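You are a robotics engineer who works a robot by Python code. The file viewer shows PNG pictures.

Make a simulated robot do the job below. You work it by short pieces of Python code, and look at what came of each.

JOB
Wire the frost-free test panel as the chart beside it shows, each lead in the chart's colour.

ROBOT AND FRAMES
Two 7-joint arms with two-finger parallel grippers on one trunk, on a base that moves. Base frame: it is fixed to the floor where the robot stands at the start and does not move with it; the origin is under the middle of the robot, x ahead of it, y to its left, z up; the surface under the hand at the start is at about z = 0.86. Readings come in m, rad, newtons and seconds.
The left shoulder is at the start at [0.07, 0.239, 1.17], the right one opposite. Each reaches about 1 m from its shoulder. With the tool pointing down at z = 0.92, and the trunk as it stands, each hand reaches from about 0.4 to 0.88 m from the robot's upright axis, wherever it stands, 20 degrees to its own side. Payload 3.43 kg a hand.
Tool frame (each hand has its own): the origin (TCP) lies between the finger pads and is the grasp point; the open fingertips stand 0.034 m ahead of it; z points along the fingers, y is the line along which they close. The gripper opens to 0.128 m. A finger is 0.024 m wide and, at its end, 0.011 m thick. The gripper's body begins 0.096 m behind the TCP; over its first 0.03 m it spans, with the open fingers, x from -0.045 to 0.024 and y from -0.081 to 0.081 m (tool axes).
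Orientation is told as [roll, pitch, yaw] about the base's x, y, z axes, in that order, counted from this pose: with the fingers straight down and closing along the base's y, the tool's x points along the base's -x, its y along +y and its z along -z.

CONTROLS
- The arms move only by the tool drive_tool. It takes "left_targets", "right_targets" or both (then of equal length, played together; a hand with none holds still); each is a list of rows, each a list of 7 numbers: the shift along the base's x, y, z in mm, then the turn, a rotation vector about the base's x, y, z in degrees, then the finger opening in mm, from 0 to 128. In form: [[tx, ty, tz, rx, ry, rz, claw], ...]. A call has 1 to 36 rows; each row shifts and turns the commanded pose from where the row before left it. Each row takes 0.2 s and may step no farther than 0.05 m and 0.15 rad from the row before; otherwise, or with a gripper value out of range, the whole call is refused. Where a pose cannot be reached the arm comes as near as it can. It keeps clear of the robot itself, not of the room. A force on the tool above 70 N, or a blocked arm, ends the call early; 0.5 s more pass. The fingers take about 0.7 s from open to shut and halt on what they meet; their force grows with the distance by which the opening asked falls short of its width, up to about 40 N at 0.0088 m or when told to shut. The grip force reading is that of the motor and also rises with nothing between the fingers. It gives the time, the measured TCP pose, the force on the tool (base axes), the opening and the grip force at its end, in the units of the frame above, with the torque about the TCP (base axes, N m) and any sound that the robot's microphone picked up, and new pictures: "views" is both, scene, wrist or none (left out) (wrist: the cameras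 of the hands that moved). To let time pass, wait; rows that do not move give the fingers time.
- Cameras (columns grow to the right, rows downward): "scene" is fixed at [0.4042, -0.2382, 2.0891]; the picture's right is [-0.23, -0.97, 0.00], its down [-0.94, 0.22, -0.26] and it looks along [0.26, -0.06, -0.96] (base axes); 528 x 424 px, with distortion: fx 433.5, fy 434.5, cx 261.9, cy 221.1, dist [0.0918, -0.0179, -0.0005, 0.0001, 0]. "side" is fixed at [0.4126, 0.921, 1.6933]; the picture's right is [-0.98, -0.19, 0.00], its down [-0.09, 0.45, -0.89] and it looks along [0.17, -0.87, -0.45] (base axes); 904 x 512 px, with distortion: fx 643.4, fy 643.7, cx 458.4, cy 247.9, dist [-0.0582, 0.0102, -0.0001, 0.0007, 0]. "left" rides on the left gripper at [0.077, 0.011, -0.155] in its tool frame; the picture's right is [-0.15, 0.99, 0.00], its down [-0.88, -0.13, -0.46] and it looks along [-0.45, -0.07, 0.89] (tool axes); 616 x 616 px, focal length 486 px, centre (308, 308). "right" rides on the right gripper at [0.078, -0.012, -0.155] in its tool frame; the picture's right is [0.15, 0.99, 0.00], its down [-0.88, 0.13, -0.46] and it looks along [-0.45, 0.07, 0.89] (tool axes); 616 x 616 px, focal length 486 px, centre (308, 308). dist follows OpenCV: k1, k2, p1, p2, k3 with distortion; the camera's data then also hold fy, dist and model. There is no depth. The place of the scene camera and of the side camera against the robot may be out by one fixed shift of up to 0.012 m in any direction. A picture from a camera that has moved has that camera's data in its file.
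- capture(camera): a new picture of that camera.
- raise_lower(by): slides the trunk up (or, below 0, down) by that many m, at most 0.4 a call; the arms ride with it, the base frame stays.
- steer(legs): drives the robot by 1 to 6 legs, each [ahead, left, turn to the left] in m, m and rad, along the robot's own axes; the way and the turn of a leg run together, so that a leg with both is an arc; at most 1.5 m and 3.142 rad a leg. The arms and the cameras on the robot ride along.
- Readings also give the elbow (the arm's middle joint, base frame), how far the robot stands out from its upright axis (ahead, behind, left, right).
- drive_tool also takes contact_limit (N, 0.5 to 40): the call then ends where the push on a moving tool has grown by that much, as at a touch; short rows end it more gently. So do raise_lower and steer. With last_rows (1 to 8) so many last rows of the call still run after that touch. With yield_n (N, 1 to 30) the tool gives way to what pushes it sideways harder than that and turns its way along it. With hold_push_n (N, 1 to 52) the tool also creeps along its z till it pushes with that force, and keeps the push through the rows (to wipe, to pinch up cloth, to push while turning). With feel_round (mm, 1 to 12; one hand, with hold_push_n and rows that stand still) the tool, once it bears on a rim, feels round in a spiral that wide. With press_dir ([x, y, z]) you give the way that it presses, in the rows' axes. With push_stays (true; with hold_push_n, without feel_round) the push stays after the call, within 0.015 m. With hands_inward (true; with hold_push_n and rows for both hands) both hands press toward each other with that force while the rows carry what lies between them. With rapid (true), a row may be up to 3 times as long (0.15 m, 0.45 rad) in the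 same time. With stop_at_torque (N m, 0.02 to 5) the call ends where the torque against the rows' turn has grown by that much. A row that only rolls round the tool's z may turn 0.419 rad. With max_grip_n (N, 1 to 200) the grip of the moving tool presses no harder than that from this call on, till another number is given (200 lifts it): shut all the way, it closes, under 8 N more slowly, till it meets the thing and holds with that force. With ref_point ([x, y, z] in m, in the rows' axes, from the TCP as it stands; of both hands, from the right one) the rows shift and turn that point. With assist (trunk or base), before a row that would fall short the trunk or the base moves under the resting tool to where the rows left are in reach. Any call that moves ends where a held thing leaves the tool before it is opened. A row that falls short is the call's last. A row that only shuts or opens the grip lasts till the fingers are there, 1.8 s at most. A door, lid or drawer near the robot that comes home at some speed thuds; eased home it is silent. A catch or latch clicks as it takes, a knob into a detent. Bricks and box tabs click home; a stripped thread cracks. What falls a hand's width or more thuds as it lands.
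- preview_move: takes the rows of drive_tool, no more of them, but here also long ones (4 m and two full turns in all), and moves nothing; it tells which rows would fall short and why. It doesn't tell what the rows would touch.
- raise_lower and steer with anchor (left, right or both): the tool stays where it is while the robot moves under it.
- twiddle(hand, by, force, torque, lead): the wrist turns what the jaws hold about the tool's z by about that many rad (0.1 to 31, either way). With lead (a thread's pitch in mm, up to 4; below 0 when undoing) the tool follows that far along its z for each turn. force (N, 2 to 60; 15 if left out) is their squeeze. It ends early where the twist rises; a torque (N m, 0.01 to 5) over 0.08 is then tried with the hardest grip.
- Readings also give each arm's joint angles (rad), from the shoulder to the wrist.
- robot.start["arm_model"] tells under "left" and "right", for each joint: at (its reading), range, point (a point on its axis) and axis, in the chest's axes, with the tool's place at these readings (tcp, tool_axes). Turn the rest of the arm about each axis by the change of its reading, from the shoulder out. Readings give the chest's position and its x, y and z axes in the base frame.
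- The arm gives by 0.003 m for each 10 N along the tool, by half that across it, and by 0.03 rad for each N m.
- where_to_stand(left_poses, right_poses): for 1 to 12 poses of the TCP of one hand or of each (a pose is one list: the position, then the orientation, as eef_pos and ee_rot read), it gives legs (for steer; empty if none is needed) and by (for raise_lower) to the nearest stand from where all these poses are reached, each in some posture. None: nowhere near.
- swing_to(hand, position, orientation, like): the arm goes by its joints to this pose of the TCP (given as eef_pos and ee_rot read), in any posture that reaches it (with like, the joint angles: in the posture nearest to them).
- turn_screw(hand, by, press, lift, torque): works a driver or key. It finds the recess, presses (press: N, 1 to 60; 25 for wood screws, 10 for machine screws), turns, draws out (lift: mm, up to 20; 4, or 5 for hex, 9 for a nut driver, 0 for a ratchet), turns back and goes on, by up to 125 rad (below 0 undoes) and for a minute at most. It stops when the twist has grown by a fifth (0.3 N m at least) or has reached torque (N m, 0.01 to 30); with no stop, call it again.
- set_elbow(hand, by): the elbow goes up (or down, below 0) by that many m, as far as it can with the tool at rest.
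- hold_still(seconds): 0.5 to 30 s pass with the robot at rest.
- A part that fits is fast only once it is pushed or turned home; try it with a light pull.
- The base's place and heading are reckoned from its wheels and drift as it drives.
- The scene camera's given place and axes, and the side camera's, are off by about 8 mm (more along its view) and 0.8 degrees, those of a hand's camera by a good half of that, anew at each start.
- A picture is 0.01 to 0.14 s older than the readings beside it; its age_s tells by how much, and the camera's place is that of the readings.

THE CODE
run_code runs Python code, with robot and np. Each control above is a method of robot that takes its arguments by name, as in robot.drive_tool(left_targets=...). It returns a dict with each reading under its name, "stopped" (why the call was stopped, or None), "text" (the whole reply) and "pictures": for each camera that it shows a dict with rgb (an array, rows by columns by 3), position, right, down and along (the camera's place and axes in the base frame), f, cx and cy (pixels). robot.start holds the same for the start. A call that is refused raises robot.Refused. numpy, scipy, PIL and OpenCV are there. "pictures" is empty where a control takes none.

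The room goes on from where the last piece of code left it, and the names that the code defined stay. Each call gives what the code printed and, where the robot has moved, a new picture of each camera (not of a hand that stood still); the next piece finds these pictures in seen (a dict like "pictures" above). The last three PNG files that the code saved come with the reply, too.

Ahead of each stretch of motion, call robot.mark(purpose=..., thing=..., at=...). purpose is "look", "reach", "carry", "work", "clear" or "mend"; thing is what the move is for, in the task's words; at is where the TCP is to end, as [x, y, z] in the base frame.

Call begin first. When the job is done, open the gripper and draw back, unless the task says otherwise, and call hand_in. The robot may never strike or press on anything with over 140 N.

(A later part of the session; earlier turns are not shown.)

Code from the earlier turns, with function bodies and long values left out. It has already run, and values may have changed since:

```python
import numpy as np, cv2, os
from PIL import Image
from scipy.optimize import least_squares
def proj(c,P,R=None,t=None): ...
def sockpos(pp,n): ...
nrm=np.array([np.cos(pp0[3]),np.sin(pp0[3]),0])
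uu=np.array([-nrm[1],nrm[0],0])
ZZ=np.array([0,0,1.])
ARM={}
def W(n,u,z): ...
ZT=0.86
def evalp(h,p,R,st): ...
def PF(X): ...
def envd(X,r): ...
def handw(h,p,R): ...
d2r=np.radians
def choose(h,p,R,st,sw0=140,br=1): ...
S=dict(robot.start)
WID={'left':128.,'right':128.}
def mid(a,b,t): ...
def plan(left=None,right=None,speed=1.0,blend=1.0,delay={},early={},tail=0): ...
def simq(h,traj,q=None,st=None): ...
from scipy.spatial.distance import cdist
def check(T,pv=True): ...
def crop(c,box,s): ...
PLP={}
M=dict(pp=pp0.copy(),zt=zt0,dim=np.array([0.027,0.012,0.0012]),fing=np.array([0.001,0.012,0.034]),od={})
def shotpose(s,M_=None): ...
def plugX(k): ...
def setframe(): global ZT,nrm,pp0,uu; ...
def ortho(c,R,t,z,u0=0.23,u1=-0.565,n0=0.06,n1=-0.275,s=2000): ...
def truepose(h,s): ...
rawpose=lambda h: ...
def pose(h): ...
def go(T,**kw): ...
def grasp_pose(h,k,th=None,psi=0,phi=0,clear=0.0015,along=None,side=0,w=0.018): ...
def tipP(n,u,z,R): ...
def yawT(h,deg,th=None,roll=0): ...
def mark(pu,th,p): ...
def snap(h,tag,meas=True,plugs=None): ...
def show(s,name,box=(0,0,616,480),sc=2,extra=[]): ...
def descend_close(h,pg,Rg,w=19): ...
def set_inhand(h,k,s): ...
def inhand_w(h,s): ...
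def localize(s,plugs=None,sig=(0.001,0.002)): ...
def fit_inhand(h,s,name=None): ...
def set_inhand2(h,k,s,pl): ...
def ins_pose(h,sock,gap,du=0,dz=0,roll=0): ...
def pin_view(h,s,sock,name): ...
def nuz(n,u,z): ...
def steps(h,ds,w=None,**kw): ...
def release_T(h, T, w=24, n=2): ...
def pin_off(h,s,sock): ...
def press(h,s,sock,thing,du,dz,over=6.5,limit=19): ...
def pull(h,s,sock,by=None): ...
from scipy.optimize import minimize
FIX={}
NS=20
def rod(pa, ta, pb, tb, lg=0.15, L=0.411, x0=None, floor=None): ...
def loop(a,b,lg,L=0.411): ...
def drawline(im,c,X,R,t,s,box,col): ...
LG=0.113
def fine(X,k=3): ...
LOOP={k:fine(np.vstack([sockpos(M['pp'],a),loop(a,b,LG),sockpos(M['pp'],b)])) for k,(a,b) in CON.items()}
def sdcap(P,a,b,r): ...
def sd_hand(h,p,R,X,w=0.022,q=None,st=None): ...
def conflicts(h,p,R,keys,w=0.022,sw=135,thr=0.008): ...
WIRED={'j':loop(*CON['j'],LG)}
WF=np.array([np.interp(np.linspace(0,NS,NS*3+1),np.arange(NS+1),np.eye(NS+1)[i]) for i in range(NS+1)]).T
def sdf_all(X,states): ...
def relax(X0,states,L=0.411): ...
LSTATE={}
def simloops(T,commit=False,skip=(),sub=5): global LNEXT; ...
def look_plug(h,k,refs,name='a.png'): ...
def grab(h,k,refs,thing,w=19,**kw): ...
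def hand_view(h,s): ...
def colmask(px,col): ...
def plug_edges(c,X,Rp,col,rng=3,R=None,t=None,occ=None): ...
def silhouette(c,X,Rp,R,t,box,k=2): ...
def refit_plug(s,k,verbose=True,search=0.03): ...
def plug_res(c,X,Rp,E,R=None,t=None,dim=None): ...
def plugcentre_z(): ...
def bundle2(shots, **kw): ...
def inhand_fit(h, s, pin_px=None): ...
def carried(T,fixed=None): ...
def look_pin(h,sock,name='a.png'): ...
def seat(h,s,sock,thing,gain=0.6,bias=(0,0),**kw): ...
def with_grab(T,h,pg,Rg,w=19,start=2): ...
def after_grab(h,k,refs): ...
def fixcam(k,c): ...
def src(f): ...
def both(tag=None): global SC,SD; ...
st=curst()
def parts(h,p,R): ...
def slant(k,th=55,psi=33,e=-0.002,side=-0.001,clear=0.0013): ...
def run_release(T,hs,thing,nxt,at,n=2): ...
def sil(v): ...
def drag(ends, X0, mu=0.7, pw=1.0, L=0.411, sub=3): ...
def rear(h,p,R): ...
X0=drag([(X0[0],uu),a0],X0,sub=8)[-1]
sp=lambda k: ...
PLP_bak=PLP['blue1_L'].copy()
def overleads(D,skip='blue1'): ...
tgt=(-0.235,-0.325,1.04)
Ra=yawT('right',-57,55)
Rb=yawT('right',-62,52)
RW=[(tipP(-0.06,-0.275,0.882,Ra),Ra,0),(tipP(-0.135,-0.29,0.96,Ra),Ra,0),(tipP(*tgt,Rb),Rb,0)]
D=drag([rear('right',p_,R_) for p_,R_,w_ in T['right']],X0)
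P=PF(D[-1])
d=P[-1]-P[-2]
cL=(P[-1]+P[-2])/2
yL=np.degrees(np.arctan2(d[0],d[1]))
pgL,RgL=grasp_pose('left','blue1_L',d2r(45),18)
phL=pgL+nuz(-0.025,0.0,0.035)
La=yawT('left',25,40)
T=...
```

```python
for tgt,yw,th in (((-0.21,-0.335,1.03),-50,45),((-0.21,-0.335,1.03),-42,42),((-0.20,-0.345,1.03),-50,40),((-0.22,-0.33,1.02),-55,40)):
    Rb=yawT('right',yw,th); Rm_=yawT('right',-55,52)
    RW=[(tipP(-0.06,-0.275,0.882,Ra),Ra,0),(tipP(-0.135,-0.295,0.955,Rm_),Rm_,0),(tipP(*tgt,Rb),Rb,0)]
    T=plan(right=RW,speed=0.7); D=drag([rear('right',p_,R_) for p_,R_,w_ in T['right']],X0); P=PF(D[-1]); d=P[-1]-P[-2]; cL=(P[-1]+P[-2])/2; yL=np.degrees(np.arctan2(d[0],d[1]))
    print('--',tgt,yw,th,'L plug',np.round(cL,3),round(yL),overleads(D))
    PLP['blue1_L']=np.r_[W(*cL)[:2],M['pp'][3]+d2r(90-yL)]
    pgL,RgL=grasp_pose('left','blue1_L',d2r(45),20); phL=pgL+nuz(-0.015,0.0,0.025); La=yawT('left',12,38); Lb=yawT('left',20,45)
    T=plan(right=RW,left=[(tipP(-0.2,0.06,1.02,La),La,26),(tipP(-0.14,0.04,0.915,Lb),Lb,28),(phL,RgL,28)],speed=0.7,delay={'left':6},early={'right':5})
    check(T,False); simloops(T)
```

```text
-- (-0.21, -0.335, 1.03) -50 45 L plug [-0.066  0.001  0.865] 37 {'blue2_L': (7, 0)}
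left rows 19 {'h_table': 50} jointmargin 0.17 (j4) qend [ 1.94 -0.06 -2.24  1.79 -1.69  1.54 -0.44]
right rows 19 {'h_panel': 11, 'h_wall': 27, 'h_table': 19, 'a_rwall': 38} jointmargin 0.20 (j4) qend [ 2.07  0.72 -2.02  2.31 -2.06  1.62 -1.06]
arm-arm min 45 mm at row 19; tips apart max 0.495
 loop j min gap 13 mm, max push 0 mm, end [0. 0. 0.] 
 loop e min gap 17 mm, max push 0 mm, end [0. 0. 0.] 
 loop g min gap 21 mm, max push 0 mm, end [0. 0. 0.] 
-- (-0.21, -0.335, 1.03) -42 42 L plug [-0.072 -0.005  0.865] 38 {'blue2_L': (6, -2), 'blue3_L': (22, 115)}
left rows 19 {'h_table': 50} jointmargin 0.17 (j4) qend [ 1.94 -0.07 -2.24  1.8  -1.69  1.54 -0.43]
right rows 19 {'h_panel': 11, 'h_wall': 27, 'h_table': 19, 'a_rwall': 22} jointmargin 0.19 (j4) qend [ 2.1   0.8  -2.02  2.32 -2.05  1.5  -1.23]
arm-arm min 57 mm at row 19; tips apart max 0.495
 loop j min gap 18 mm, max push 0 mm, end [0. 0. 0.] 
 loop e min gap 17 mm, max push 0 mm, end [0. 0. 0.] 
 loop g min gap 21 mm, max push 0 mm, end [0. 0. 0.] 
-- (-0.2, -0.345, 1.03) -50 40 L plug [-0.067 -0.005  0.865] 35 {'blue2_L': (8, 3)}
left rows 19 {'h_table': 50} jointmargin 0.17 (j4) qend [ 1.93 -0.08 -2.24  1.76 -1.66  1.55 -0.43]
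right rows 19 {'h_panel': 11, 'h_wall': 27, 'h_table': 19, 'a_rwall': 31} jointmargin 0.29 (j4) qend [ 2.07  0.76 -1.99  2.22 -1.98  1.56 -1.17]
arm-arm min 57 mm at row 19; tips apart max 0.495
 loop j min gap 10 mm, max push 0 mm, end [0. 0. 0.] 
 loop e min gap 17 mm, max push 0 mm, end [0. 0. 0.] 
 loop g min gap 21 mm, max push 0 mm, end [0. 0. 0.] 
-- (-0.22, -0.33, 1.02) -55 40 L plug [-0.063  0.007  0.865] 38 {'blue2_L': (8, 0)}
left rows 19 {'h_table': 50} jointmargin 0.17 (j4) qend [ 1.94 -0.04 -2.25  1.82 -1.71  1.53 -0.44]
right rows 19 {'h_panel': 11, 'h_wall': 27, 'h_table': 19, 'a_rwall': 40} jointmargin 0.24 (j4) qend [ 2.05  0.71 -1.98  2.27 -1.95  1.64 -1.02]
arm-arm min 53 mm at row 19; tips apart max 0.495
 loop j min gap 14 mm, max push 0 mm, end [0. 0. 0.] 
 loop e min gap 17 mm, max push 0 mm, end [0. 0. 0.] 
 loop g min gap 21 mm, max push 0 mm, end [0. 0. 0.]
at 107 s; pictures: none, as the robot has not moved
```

```python
tgt=(-0.197,-0.337,1.03); Rb=yawT('right',-52,40)
RW=[(tipP(-0.06,-0.275,0.882,Ra),Ra,0),(tipP(-0.135,-0.295,0.955,Rm_),Rm_,0),(tipP(*tgt,Rb),Rb,0)]
T=plan(right=RW,speed=0.55); check(T)
D=drag([rear('right',p_,R_) for p_,R_,w_ in T['right']],X0); P=PF(D[-1]); d=P[-1]-P[-2]; cL=(P[-1]+P[-2])/2; yL=np.degrees(np.arctan2(d[0],d[1])); print(cL,yL)
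PLP['blue1_L']=np.r_[W(*cL)[:2],M['pp'][3]+d2r(90-yL)]
mark('carry','blue lead for BULB N - NEUTRAL RAIL A',T['right'][-1][0]); r=go(T)
both(); Image.fromarray(ortho(SC,*FIX['scene'],ZT+0.005)).save('c.png')
s=snap('left','far_blue1_L',meas=False); localize(s,['blue3_L']); show(s,'a.png',(0,0,616,480),2)
```

```text
right rows 14 {'h_panel': 11, 'h_wall': 27, 'h_table': 19, 'a_rwall': 39} jointmargin 0.30 (j4) qend [ 2.06  0.72 -1.98  2.21 -1.96  1.59 -1.13]
arm-arm min 102 mm at row 7; tips apart max 0.495
preview: every row is in reach
[-0.0614  0.004   0.8648] 35.135821601834955
right err mm(n,u,z) [-1.2 -2.5  1. ] deg [ 0.07  0.13 -0.19]
  > right joints allow a turn about the tool's z of: [4.363, -1.92]
right tip [-0.197 -0.337  1.03 ] F(n,u,z) [-0.2  0.1 -0.1] w 0.0106 g 39.6 q [ 2.07  0.73 -1.98  2.22 -1.96  1.59 -1.12] el [-0.503 -0.463  1.32 ]
t 110.5 chest z 1.1685
left localized on ['H_N', 'NR_A', 'NR_B', 'DS_IN', 'M_L'] ['blue3_L'] dn [-1.   0.4 -0.7 -0.8  0.3 -0.6] rms 0.40
at 111 s; pictures: scene, right, side, c.png, a.png
```

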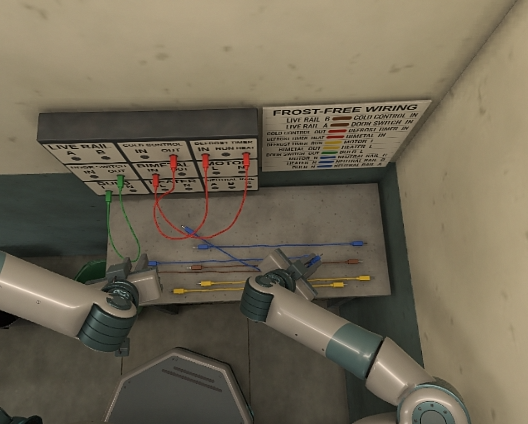

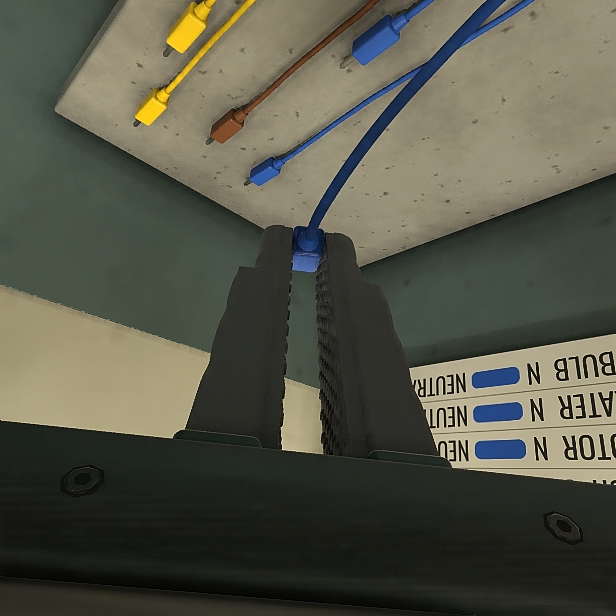

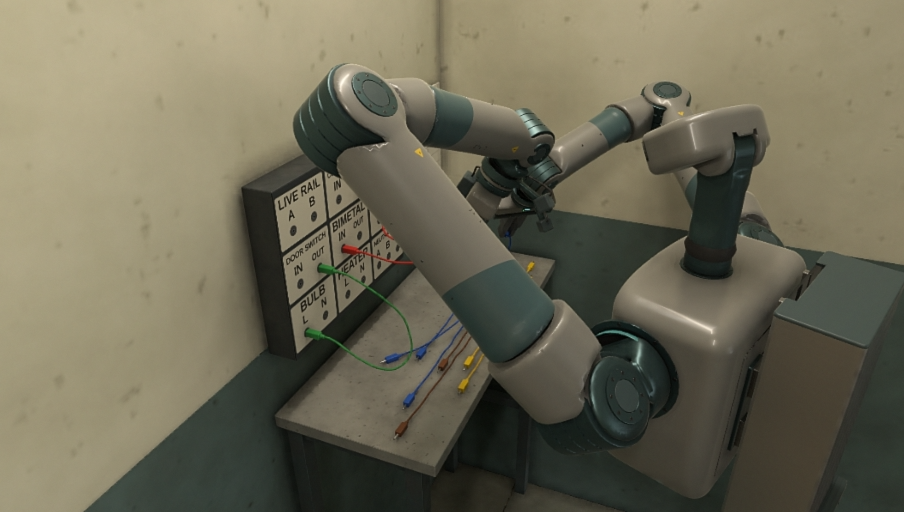

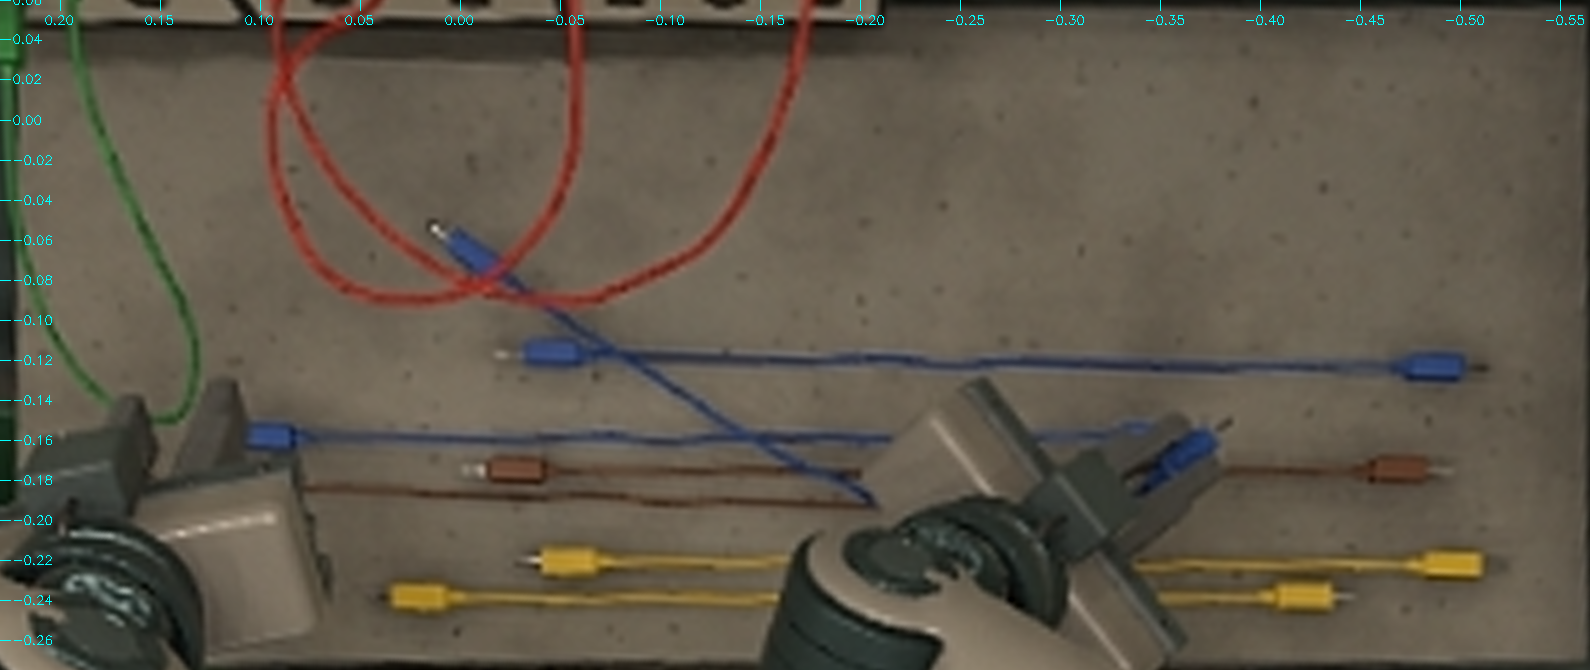

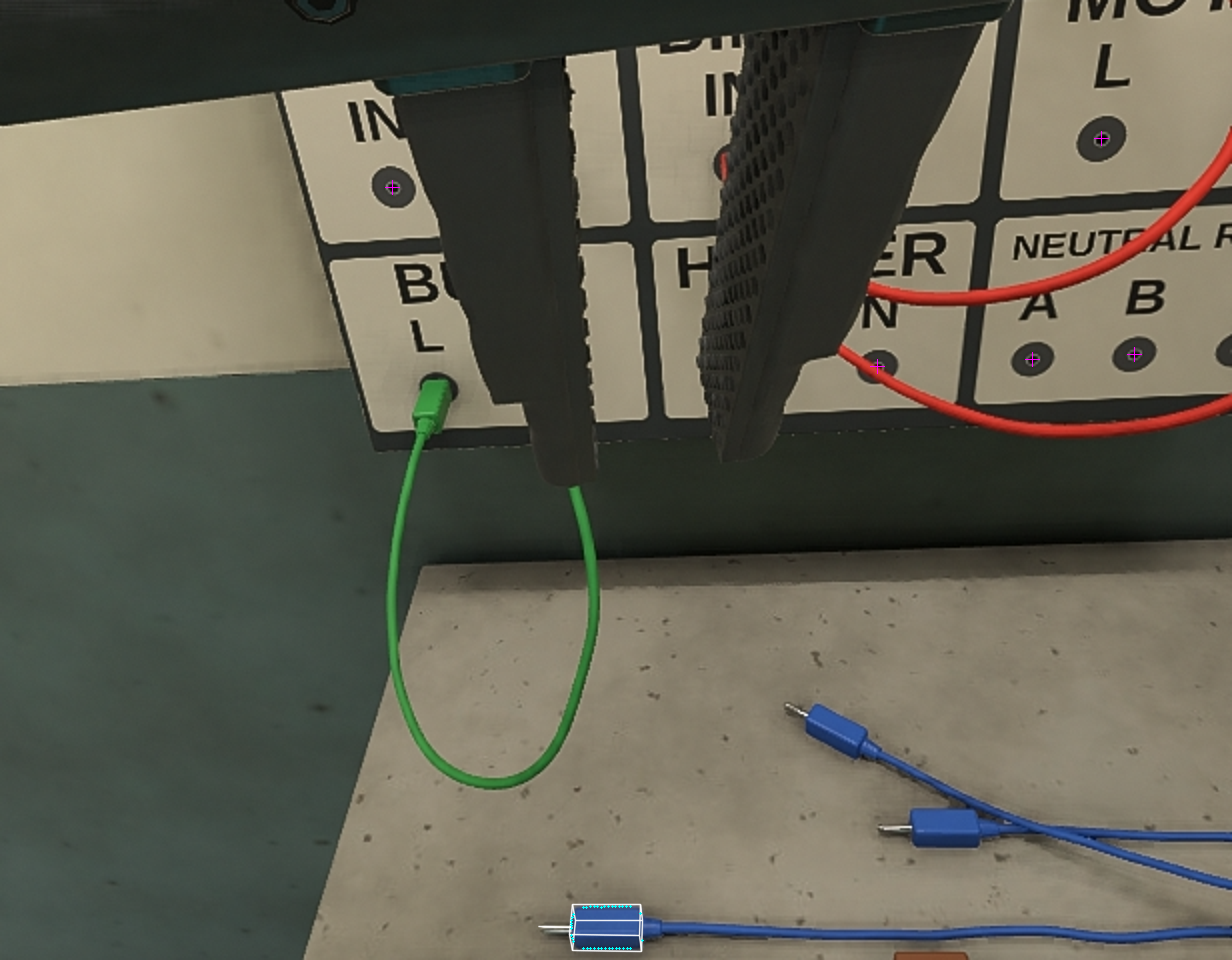

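```python
PLP['blue1_L']=np.r_[W(-0.067,-0.007,0)[:2],M['pp'][3]+d2r(90-37)]
localize(s,['blue3_L','blue2_L']); refit_plug(s,'blue1_L',search=0.015); show(s,'a.png',(80,30,280,150),6)
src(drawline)
def loopview(name='b.png',extra={}):
    box=np.array([90,130,290,290]); k=5; im=crop(SC,box,k).copy()
    for key,X in {**WIRED,**extra}.items(): drawline(im,SC,LSTATE.get(key,X),*FIX['scene'],k,box,(0,255,255))
    box2=np.array([270,190,500,400]); k2=800/210; im2=crop(SD,box2,k2).copy()
    for key,X in {**WIRED,**extra}.items(): drawline(im2,SD,LSTATE.get(key,X),*FIX['side'],k2,box2,(0,255,255))
    Image.fromarray(np.hstack([im[:799],im2[:799]])).save(name)
loopview()
R_,t_=shotpose(s); box=np.array([0,0,616,616]); im=crop(s['c'],box,1.6).copy()
for key,X in WIRED.items(): drawline(im,s['c'],X,R_,t_,1.6,box,(0,255,255))
Image.fromarray(im[::-1,::-1]).save('c.png')
```

```text
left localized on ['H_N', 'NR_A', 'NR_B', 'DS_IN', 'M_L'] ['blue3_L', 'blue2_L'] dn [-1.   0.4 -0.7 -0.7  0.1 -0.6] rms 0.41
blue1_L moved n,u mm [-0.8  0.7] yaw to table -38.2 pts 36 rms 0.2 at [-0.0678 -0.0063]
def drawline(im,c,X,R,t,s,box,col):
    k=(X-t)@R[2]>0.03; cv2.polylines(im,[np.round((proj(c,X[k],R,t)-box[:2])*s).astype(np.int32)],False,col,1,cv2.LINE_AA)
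at 111 s; pictures: a.png, b.png, c.png
```

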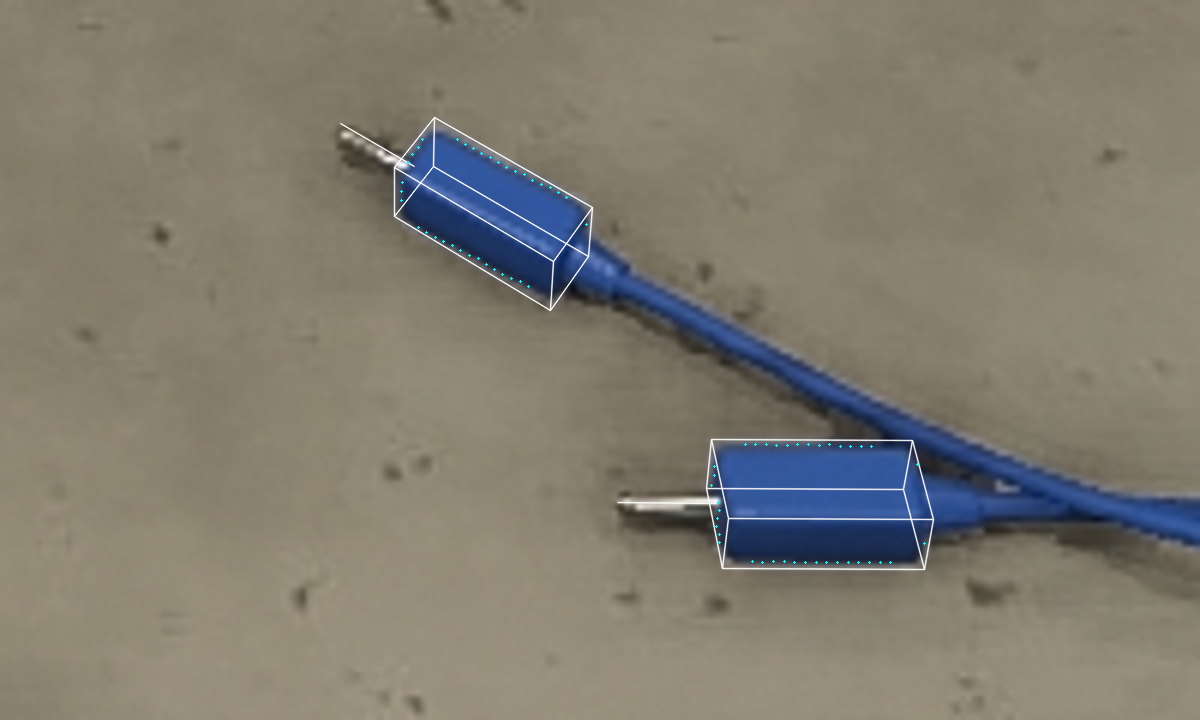

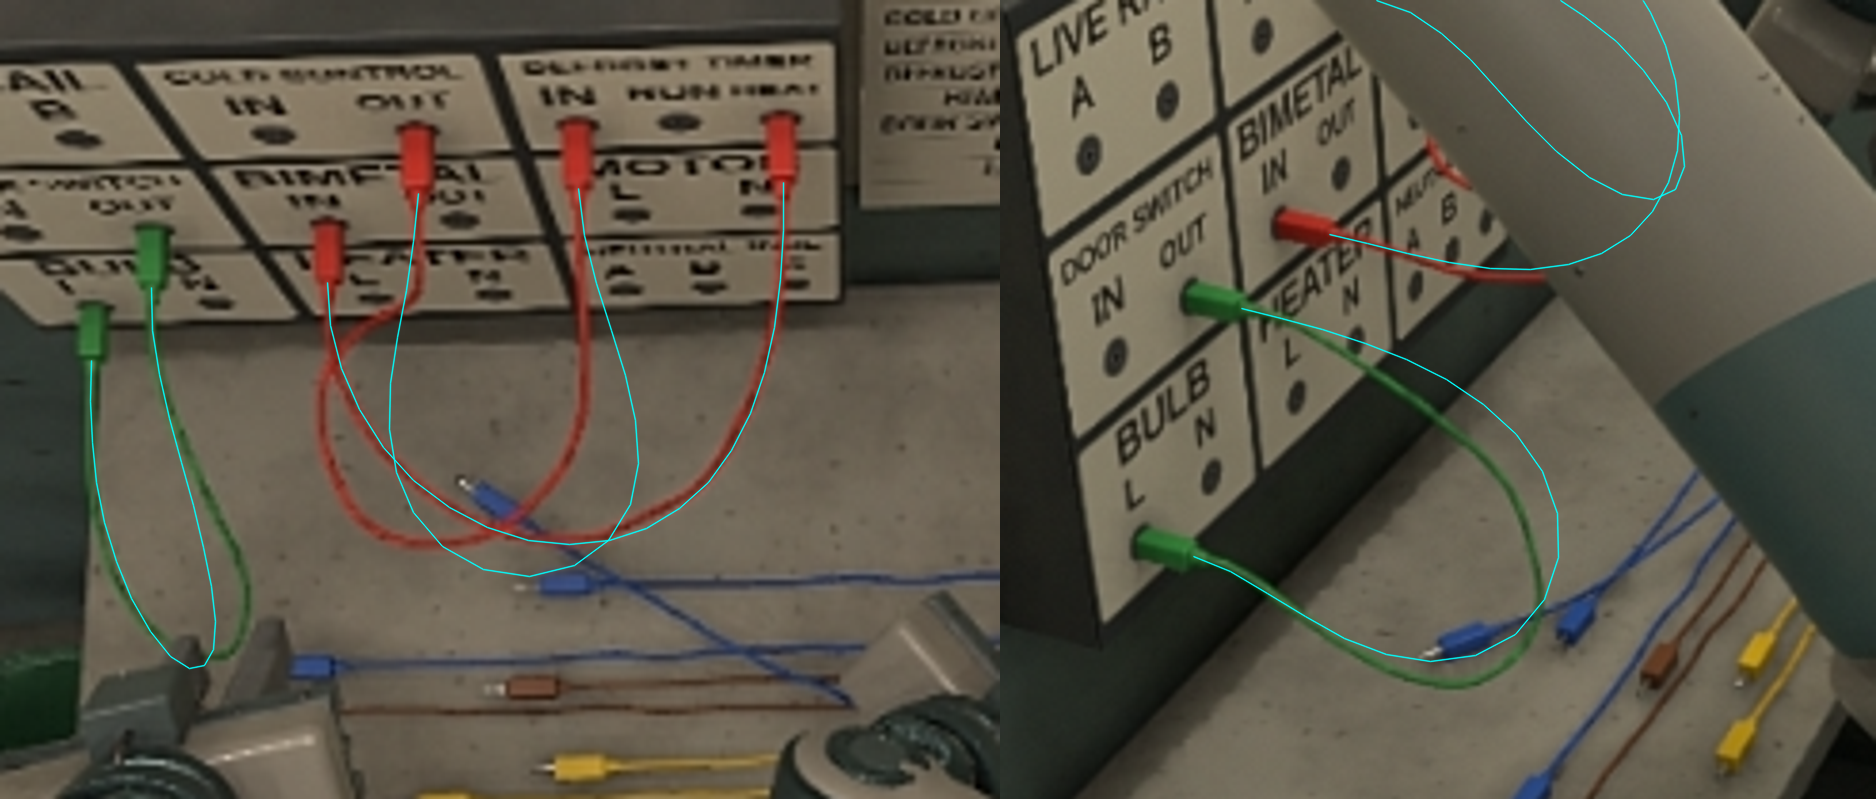

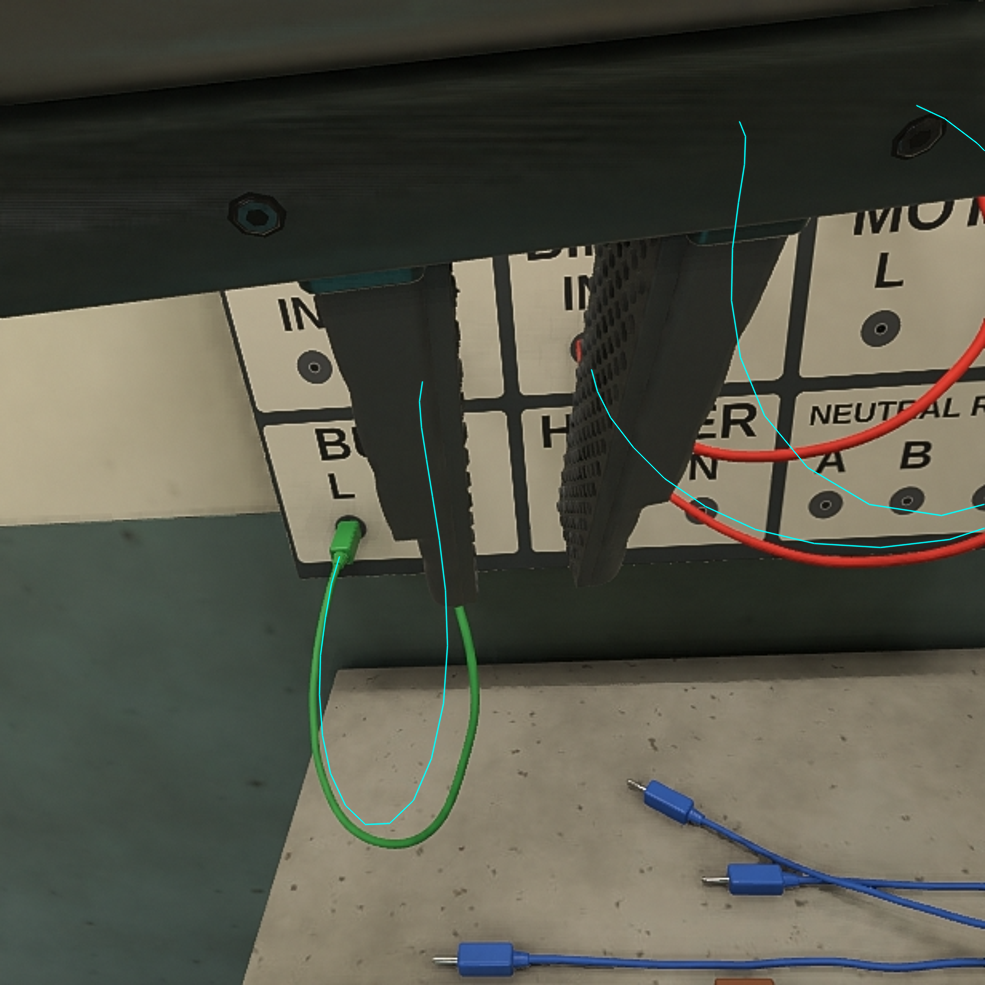

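```python
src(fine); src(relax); print(WF.shape)
COL={'j':'red','g':'red','e':'gre','a':'blu','b':'blu','c':'blu','d':'yel','f':'yel','h':'bro','i':'bro'}
from scipy.spatial import cKDTree
def cmask(c,col):
    px=c['rgb'].astype(float); m=colmask(px,col)>0.55
    if col=='gre': m&=(px[...,1]>px[...,2]*1.4)
    return m
def fitloop(key,views,clicks=[],maxd=0.012,its=4,wb=1.0):
    # views: (c,R,t); clicks: (c,R,t,points)
    X0=WIRED[key].copy(); X=X0.copy(); ds=0.411/NS; Wm=fine(np.eye(NS+1),6)
    def seg(X_,c,R,t,pts):
        P=Wm@X_; z=(P-t)@R[2]; q=proj(c,P,R,t); q[z<0.03]=1e4; d,i=cKDTree(q).query(pts); return d*z[i]/c['f'],i
    for it in range(its):
        obs=[(c,R,t,np.array(p,float),seg(X,c,R,t,p)[1],1.5) for c,R,t,p in clicks]
        if not clicks or it>=its//2:
            for c,R,t in views:
                yy,xx=np.nonzero(cmask(c,COL[key])); pts=np.c_[xx,yy]+0.5; pts=pts[::max(1,len(pts)//1500)]
                if not len(pts): continue
                d,i=seg(X,c,R,t,pts); ok=(d<maxd*(2 if it==0 else 1))&(i>6)&(i<len(Wm)-7)
                others=[Y for k2,Y in WIRED.items() if k2!=key and COL[k2]==COL[key]]+[np.linspace(plugX(k2)[0],plugX(k2[:-1]+'R')[0],NS+1) for k2 in PLP if k2[:3]==COL[key] and k2[-1]=='L' and k2[:-1]+'R' in PLP]
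                for Y in others: ok&=d<seg(Y,c,R,t,pts)[0]
                if ok.sum()>5: obs.append((c,R,t,pts[ok],i[ok],np.sqrt(len(np.unique(i[ok]//6))/ok.sum())))
        def f(v):
            Y=np.vstack([X0[0],v.reshape(-1,3),X0[-1]]); d=np.diff(Y,axis=0)/ds; d0=np.diff(X0,axis=0)/ds; r=[(np.diff(np.vstack([0*nrm,d-d0,0*nrm]),axis=0)*7*wb).ravel(),(np.linalg.norm(d,axis=1)-1)*40,((Y-X0)/0.06).ravel()]
            P=Wm@Y
            for c,R,t,pts,i,w in obs:
                q=proj(c,P,R,t); tg=np.gradient(q,axis=0)[i]; tg/=np.linalg.norm(tg,axis=1)[:,None]+1e-9; e=(q[i]-pts)*(((P[i]-t)@R[2])/c['f'])[:,None]/0.002*w
                r+=[e[:,0]*tg[:,1]-e[:,1]*tg[:,0],0.15*(e*tg).sum(1)]
            return np.concatenate(r)
        o=least_squares(f,X[1:-1].ravel(),x_scale=0.01,max_nfev=6); X=np.vstack([X0[0],o.x.reshape(-1,3),X0[-1]])
    WIRED[key]=X; LOOP[key]=np.vstack([X[0]+0.028*nrm,X,X[-1]+0.028*nrm]) if len(LOOP[key])==NS+3 else fine(X); P=PF(X)
    print(key,'moved up to %d mm; out to n %.3f, low z %.3f, u %.3f..%.3f'%(np.linalg.norm(X-X0,axis=1).max()*1000,P[:,0].min(),P[:,2].min(),P[:,1].min(),P[:,1].max()))
print(len(LOOP['j']),len(WIRED['j']))
```

```text
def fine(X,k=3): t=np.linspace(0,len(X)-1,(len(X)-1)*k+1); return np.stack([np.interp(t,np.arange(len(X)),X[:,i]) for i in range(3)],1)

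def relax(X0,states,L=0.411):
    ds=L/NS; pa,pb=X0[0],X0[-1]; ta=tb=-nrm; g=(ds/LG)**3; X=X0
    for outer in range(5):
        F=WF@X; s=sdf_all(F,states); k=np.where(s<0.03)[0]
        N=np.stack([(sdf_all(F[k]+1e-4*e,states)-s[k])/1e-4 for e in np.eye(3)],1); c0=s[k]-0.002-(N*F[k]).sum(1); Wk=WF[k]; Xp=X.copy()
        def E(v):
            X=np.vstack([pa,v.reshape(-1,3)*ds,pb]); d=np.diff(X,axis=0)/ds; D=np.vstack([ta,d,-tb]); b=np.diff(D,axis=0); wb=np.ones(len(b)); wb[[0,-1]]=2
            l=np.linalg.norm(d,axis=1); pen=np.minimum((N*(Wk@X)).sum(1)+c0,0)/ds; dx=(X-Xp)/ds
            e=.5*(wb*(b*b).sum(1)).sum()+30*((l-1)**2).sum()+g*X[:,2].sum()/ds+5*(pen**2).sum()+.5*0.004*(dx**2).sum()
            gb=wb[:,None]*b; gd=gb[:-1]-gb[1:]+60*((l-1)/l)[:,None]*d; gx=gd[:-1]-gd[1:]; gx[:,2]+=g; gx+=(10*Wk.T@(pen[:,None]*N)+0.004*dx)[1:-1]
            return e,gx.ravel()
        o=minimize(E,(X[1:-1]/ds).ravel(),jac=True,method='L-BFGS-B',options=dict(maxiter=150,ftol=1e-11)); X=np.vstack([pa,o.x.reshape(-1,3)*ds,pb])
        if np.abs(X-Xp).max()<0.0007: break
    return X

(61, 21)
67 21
at 111 s; pictures: none, as the robot has not moved
```

```python
def setloop(key,X):
    WIRED[key]=X; LOOP[key]=np.vstack([X[0]+np.outer([.028,.019,.009],nrm),fine(X),X[-1]+np.outer([.009,.019,.028],nrm)]); LSTATE.pop(key,None)
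_fitloop=fitloop
def fitloop(key,*a,**k): _fitloop(key,*a,**k); setloop(key,WIRED[key])
def relax(X0,states,L=0.411,Xr=None):
    ds=L/NS; pa,pb=X0[0],X0[-1]; ta=tb=-nrm; g=(ds/LG)**3; X=X0
    def el(X):
        d=np.diff(X,axis=0)/ds; D=np.vstack([ta,d,-tb]); b=np.diff(D,axis=0); wb=np.ones(len(b)); wb[[0,-1]]=2
        return d,b,wb
    b0=0 if Xr is None else el(Xr)[1]; l0=1 if Xr is None else np.linalg.norm(el(Xr)[0],axis=1); gz=g if Xr is None else 0
    for outer in range(5):
        F=WF@X; s=sdf_all(F,states); k=np.where(s<0.03)[0]
        N=np.stack([(sdf_all(F[k]+1e-4*e,states)-s[k])/1e-4 for e in np.eye(3)],1); c0=s[k]-0.002-(N*F[k]).sum(1); Wk=WF[k]; Xp=X.copy()
        def E(v):
            X=np.vstack([pa,v.reshape(-1,3)*ds,pb]); d,b,wb=el(X); b=b-b0
            l=np.linalg.norm(d,axis=1); pen=np.minimum((N*(Wk@X)).sum(1)+c0,0)/ds; dx=(X-Xp)/ds
            e=.5*(wb*(b*b).sum(1)).sum()+30*((l-l0)**2).sum()+gz*X[:,2].sum()/ds+5*(pen**2).sum()+.5*0.004*(dx**2).sum()
            gb=wb[:,None]*b; gd=gb[:-1]-gb[1:]+60*((l-l0)/l)[:,None]*d; gx=gd[:-1]-gd[1:]; gx[:,2]+=gz; gx+=(10*Wk.T@(pen[:,None]*N)+0.004*dx)[1:-1]
            return e,gx.ravel()
        o=minimize(E,(X[1:-1]/ds).ravel(),jac=True,method='L-BFGS-B',options=dict(maxiter=150,ftol=1e-11)); X=np.vstack([pa,o.x.reshape(-1,3)*ds,pb])
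        if np.abs(X-Xp).max()<0.0007: break
    return X
def simloops(T,commit=False,skip=(),sub=5):
    N=len(next(iter(T.values()))); tr={h:T.get(h,[pose(h)+(WID[h],)]*N) for h in ARM}; Q={h:(simq(h,tr[h]) if h in T else np.array([S[h+'_joint angles']]*N)) for h in ARM}; out={}
    ST=[]
    for i in range(N-1):
        for f in np.arange(1,sub+1)/sub:
            stt=[]
            for h in ARM: m=mid(tr[h][i],tr[h][i+1],f); stt.append((h,m[0],m[1],max(m[2],12)/1000,Q[h][i]+f*(Q[h][i+1]-Q[h][i])))
            ST.append((i+1,stt))
    for k,Xr in WIRED.items():
        if k in skip: continue
        X=LSTATE.get(k,Xr); mx=0;mn=9;log=[];last=None
        for i,stt in ST:
            F=(WF@X)[6:-6]; D={(h[0]+'.'+n):v.min() for h,p,R,w,q in stt for n,v in sd_hand(h,p,R,F,w,q).items()}; b=min(D,key=D.get); mn=min(mn,D[b])
            if D[b]<0.003 or np.abs(X-Xr).max()>0.004:
                X=relax(X,stt,Xr=Xr); d=np.linalg.norm(X-Xr,axis=1).max(); mx=max(mx,d)
                if i!=last and D[b]<0.004: log.append('%d:%s/%d'%(i,b,d*1000)); last=i
        dd=X-Xr; j=np.linalg.norm(dd,axis=1).argmax(); out[k]=X
        if mx>0 or mn<0.02: print(' loop',k,'min gap %d mm, max push %d mm, end'%(mn*1000,mx*1000),np.round(np.array([nrm,uu,ZZ])@dd[j]*1000),' '.join(log))
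    global LNEXT; LNEXT=out
    if commit: LSTATE.update(out)
V=[(SC,*FIX['scene']),(SD,*FIX['side']),(s['c'],*shotpose(s))]
ck=np.array([(420,290),(375,320),(335,360),(320,420),(335,490),(380,535),(430,545),(500,528),(555,480),(583,410),(582,300)])/5+[90,130]
ck2=616-np.array([(700,450),(770,457),(860,440),(930,400),(980,335)])/1.6
fitloop('j',V,[(*V[0],ck),(*V[2],ck2)],its=8,maxd=0.006); fitloop('g',V); fitloop('e',V)
loopview()
im=crop(s['c'],box,1.6).copy()
for key,X in WIRED.items(): drawline(im,s['c'],X,R_,t_,1.6,box,(0,255,255))
Image.fromarray(im[::-1,::-1]).save('c.png'); print(np.round(PF(WIRED['j'])[::2],3).tolist())
```

```text
Traceback (most recent call last):
  File "code91", line 47, in <module>
    fitloop('j',V,[(*V[0],ck),(*V[2],ck2)],its=8,maxd=0.006); fitloop('g',V); fitloop('e',V)
    ~~~~~~~^^^^^^^^^^^^^^^^^^^^^^^^^^^^^^^^^^^^^^^^^^^^^^^^^
  File "code91", line 5, in fitloop
    def fitloop(key,*a,**k): _fitloop(key,*a,**k); setloop(key,WIRED[key])
                             ~~~~~~~~^^^^^^^^^^^^
  File "code90", line 15, in fitloop
    obs=[(c,R,t,np.array(p,float),seg(X,c,R,t,p)[1],1.5) for c,R,t,p in clicks]
                                  ~~~^^^^^^^^^^^
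  File "code90", line 13, in seg
    P=Wm@X_; z=(P-t)@R[2]; q=proj(c,P,R,t); q[z<0.03]=1e4; d,i=cKDTree(q).query(pts); return d*z[i]/c['f'],i
      ~~^~~
ValueError: matmul: Input operand 1 has a mismatch in its core dimension 0, with gufunc signature (n?,k),(k,m?)->(n?,m?) (size 21 is different from 3)
at 111 s; pictures: none, as the robot has not moved
```

```python
def fine(X,k=3): t=np.linspace(0,len(X)-1,(len(X)-1)*k+1); return np.stack([np.interp(t,np.arange(len(X)),X[:,i]) for i in range(X.shape[1])],1)
fitloop('j',V,[(*V[0],ck),(*V[2],ck2)],its=8,maxd=0.006); fitloop('g',V); fitloop('e',V)
loopview()
im=crop(s['c'],box,1.6).copy()
for key,X in WIRED.items(): drawline(im,s['c'],X,R_,t_,1.6,box,(0,255,255))
Image.fromarray(im[::-1,::-1]).save('c.png'); print(np.round(PF(WIRED['j'])[::2],3).tolist())
```

```text
j moved up to 46 mm; out to n -0.161, low z 1.148, u -0.099..0.021
g moved up to 9 mm; out to n -0.149, low z 1.096, u -0.183..0.030
e moved up to 32 mm; out to n -0.175, low z 0.976, u 0.086..0.173
[[-0.028, -0.03, 1.226], [-0.066, -0.028, 1.216], [-0.085, 0.004, 1.2], [-0.11, 0.021, 1.173], [-0.143, 0.013, 1.152], [-0.161, -0.022, 1.149], [-0.156, -0.06, 1.163], [-0.137, -0.087, 1.188], [-0.107, -0.099, 1.212], [-0.069, -0.098, 1.226], [-0.028, -0.098, 1.226]]
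at 111 s; pictures: b.png, c.png
```

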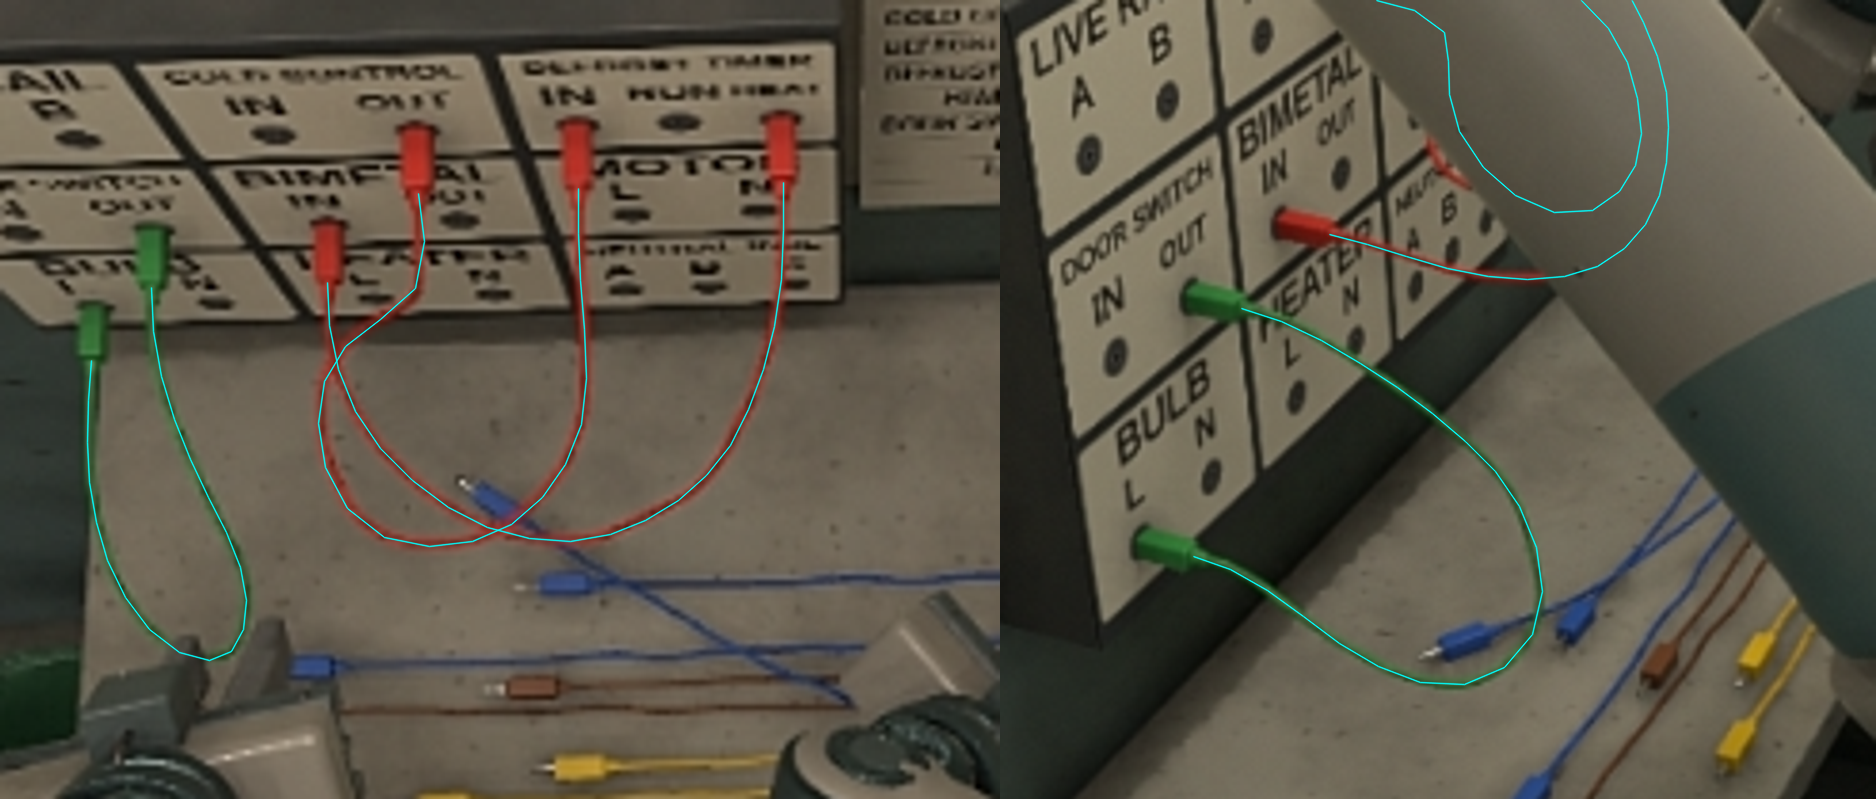

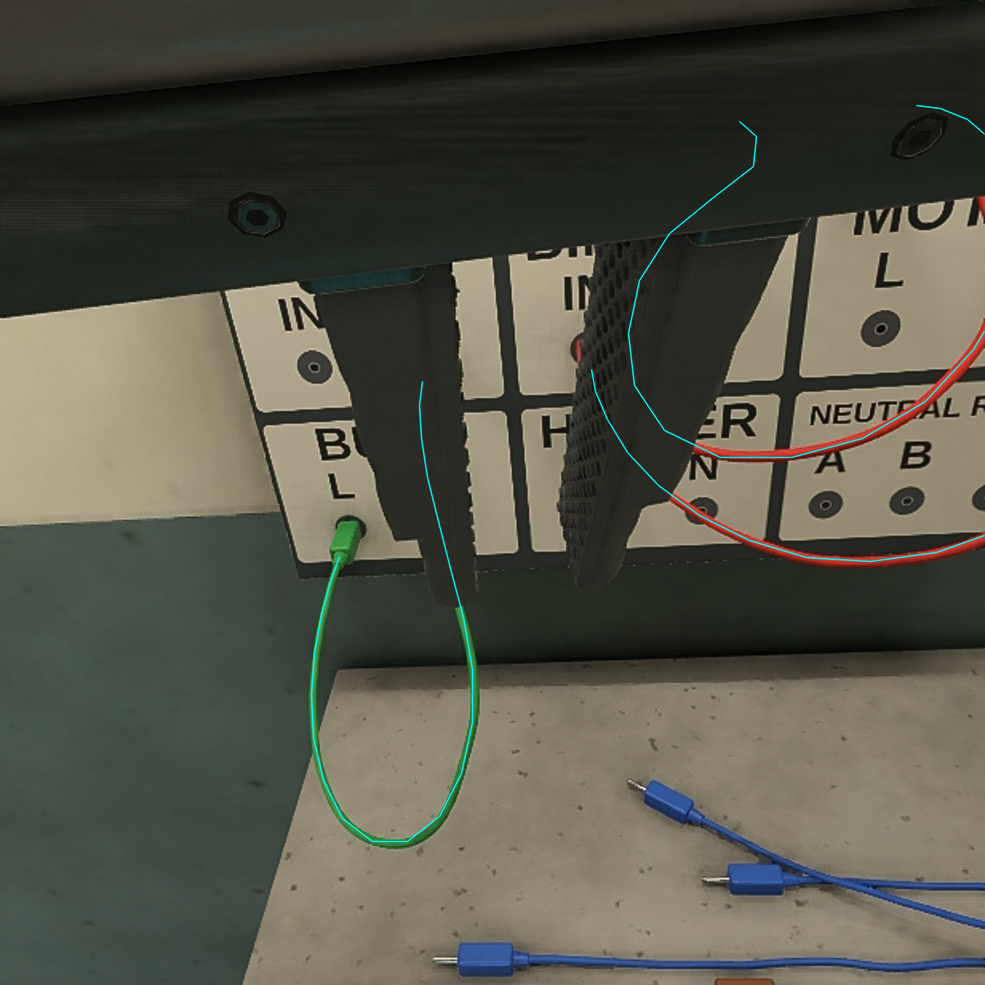

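```python
KS=lambda:list(WIRED)
for th in (36,42,48):
    for psi in (0,8,16):
        p,R=grasp_pose('left','blue1_L',d2r(th),psi); print('pick',th,psi,np.round(evalp('left',p,R,st)[0],2),conflicts('left',p,R,KS(),thr=0.015))
for th in (36,42,48):
    for roll in (10,20,30,40):
        R=yawT('left',0,th,roll); p=tipP(-0.014,0.11,1.027,R); print('B_N',th,roll,np.round(evalp('left',p,R,st)[0],2),conflicts('left',p,R,KS(),thr=0.015))
for roll in (0,30,45,55,65):
    R=yawT('right',0,55,roll); p=tipP(-0.016,-0.097,1.026,R); print('NR_A',roll,np.round(evalp('right',p,R,st),2),conflicts('right',p,R,KS(),thr=0.015))
pgL,RgL=grasp_pose('left','blue1_L',d2r(42),14); phL=pgL+nuz(-0.004,0.0,0.018); La=yawT('left',12,38); Lb=yawT('left',22,42)
T=plan(left=[(tipP(-0.2,0.055,1.02,La),La,26),(tipP(-0.135,0.025,0.912,Lb),Lb,28),(phL,RgL,28)]); check(T); simloops(T)
```

```text
pick 36 0 0.4 j:arm-34 g:arm-22
pick 36 8 0.41 j:arm-23 g:arm-8
pick 36 16 0.43 j:arm-13 g:wrist3
pick 42 0 0.32 j:arm-24 g:arm-11
pick 42 8 0.37 j:arm-12 g:arm4
pick 42 16 0.39 j:arm-2
pick 48 0 0.27 j:arm-15 g:arm-1
pick 48 8 0.29 j:arm-4 g:arm14
pick 48 16 0.34 j:arm6
B_N 36 10 0.43 j:body2 e:fing-10 g:body14
B_N 36 20 0.41 j:wrist3 e:fing-2 g:body-3
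B_N 36 30 0.36 j:wrist-22 e:fing9 g:body-16
B_N 36 40 0.31 j:wrist-23 g:body-24
B_N 42 10 0.36 j:body3 e:fing-11
B_N 42 20 0.39 j:body7 e:fing-4 g:body-1
B_N 42 30 0.36 j:wrist-13 e:fing5 g:body-10
B_N 42 40 0.31 j:wrist-28 g:body-14
B_N 48 10 0.3 j:body8 e:fing-10
B_N 48 20 0.36 j:body11 e:fing-8 g:body4
B_N 48 30 0.33 j:wrist1 e:fing0 g:body0
B_N 48 40 0.29 j:wrist-6 e:fing9 g:box0
NR_A 0 [0.42 0.16] j:body7 g:body-24
NR_A 30 [0.44 0.11] g:body-24
NR_A 45 [0.42 0.1 ] g:body-7
NR_A 55 [0.39 0.09] g:body7
NR_A 65 [0.34 0.09] 
left rows 10 {'h_table': 44} jointmargin 0.19 (j4) qend [ 1.91 -0.06 -2.23  1.69 -1.63  1.53 -0.46]
arm-arm min 45 mm at row 10; tips apart max 0.413
preview: every row is in reach
 loop j min gap 0 mm, max push 5 mm, end [ 4.  0. -4.] 10:l.arm/0
 loop g min gap 19 mm, max push 0 mm, end [0. 0. 0.]
at 111 s; pictures: scene, side
```

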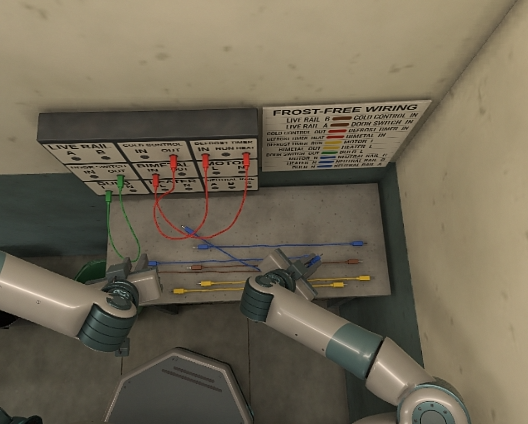

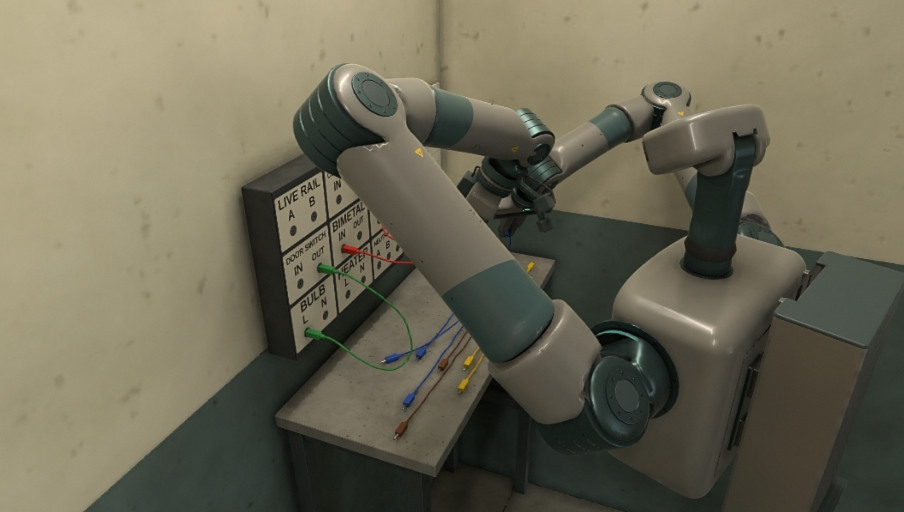

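```python
pgL,RgL=grasp_pose('left','blue1_L',d2r(45),14); phL=pgL+nuz(-0.004,0.0,0.018); La=yawT('left',12,38); Lb=yawT('left',22,45)
T=plan(left=[(tipP(-0.195,0.055,1.02,La),La,26),(tipP(-0.13,0.025,0.912,Lb),Lb,26),(phL,RgL,26)]); check(T,False); simloops(T)
mark('reach','blue lead for BULB N - NEUTRAL RAIL A',phL); r=go(T)
s=look_plug('left','blue1_L',['blue2_L','blue3_L'])
```

```text
left rows 10 {'h_table': 43} jointmargin 0.19 (j4) qend [ 1.9  -0.09 -2.25  1.69 -1.64  1.56 -0.44]
arm-arm min 45 mm at row 10; tips apart max 0.413
 loop j min gap 2 mm, max push 0 mm, end [-0. -0.  0.] 10:l.arm/0
left err mm(n,u,z) [-3.  -0.8  2. ] deg [0.02 0.23 0.11]
  > left joints allow a turn about the tool's z of: [2.443, -3.491]
left tip [-0.0713 -0.0056  0.8867] F(n,u,z) [ 0.6 -0.3 -0.1] w 0.0253 g 0.1 q [ 1.91 -0.08 -2.24  1.71 -1.64  1.56 -0.43] el [-0.17   0.137  1.293]
t 113.2 chest z 1.1694
left localized on [] ['blue2_L', 'blue3_L'] dn [-0.1 -0.5  0.1 -0.8 -0.2  1. ] rms 0.27
blue1_L moved n,u mm [-0.1  0.3] yaw to table -35.5 pts 59 rms 0.2 at [-0.0678 -0.006 ]
at 113 s; pictures: scene, left, side, a.png
```

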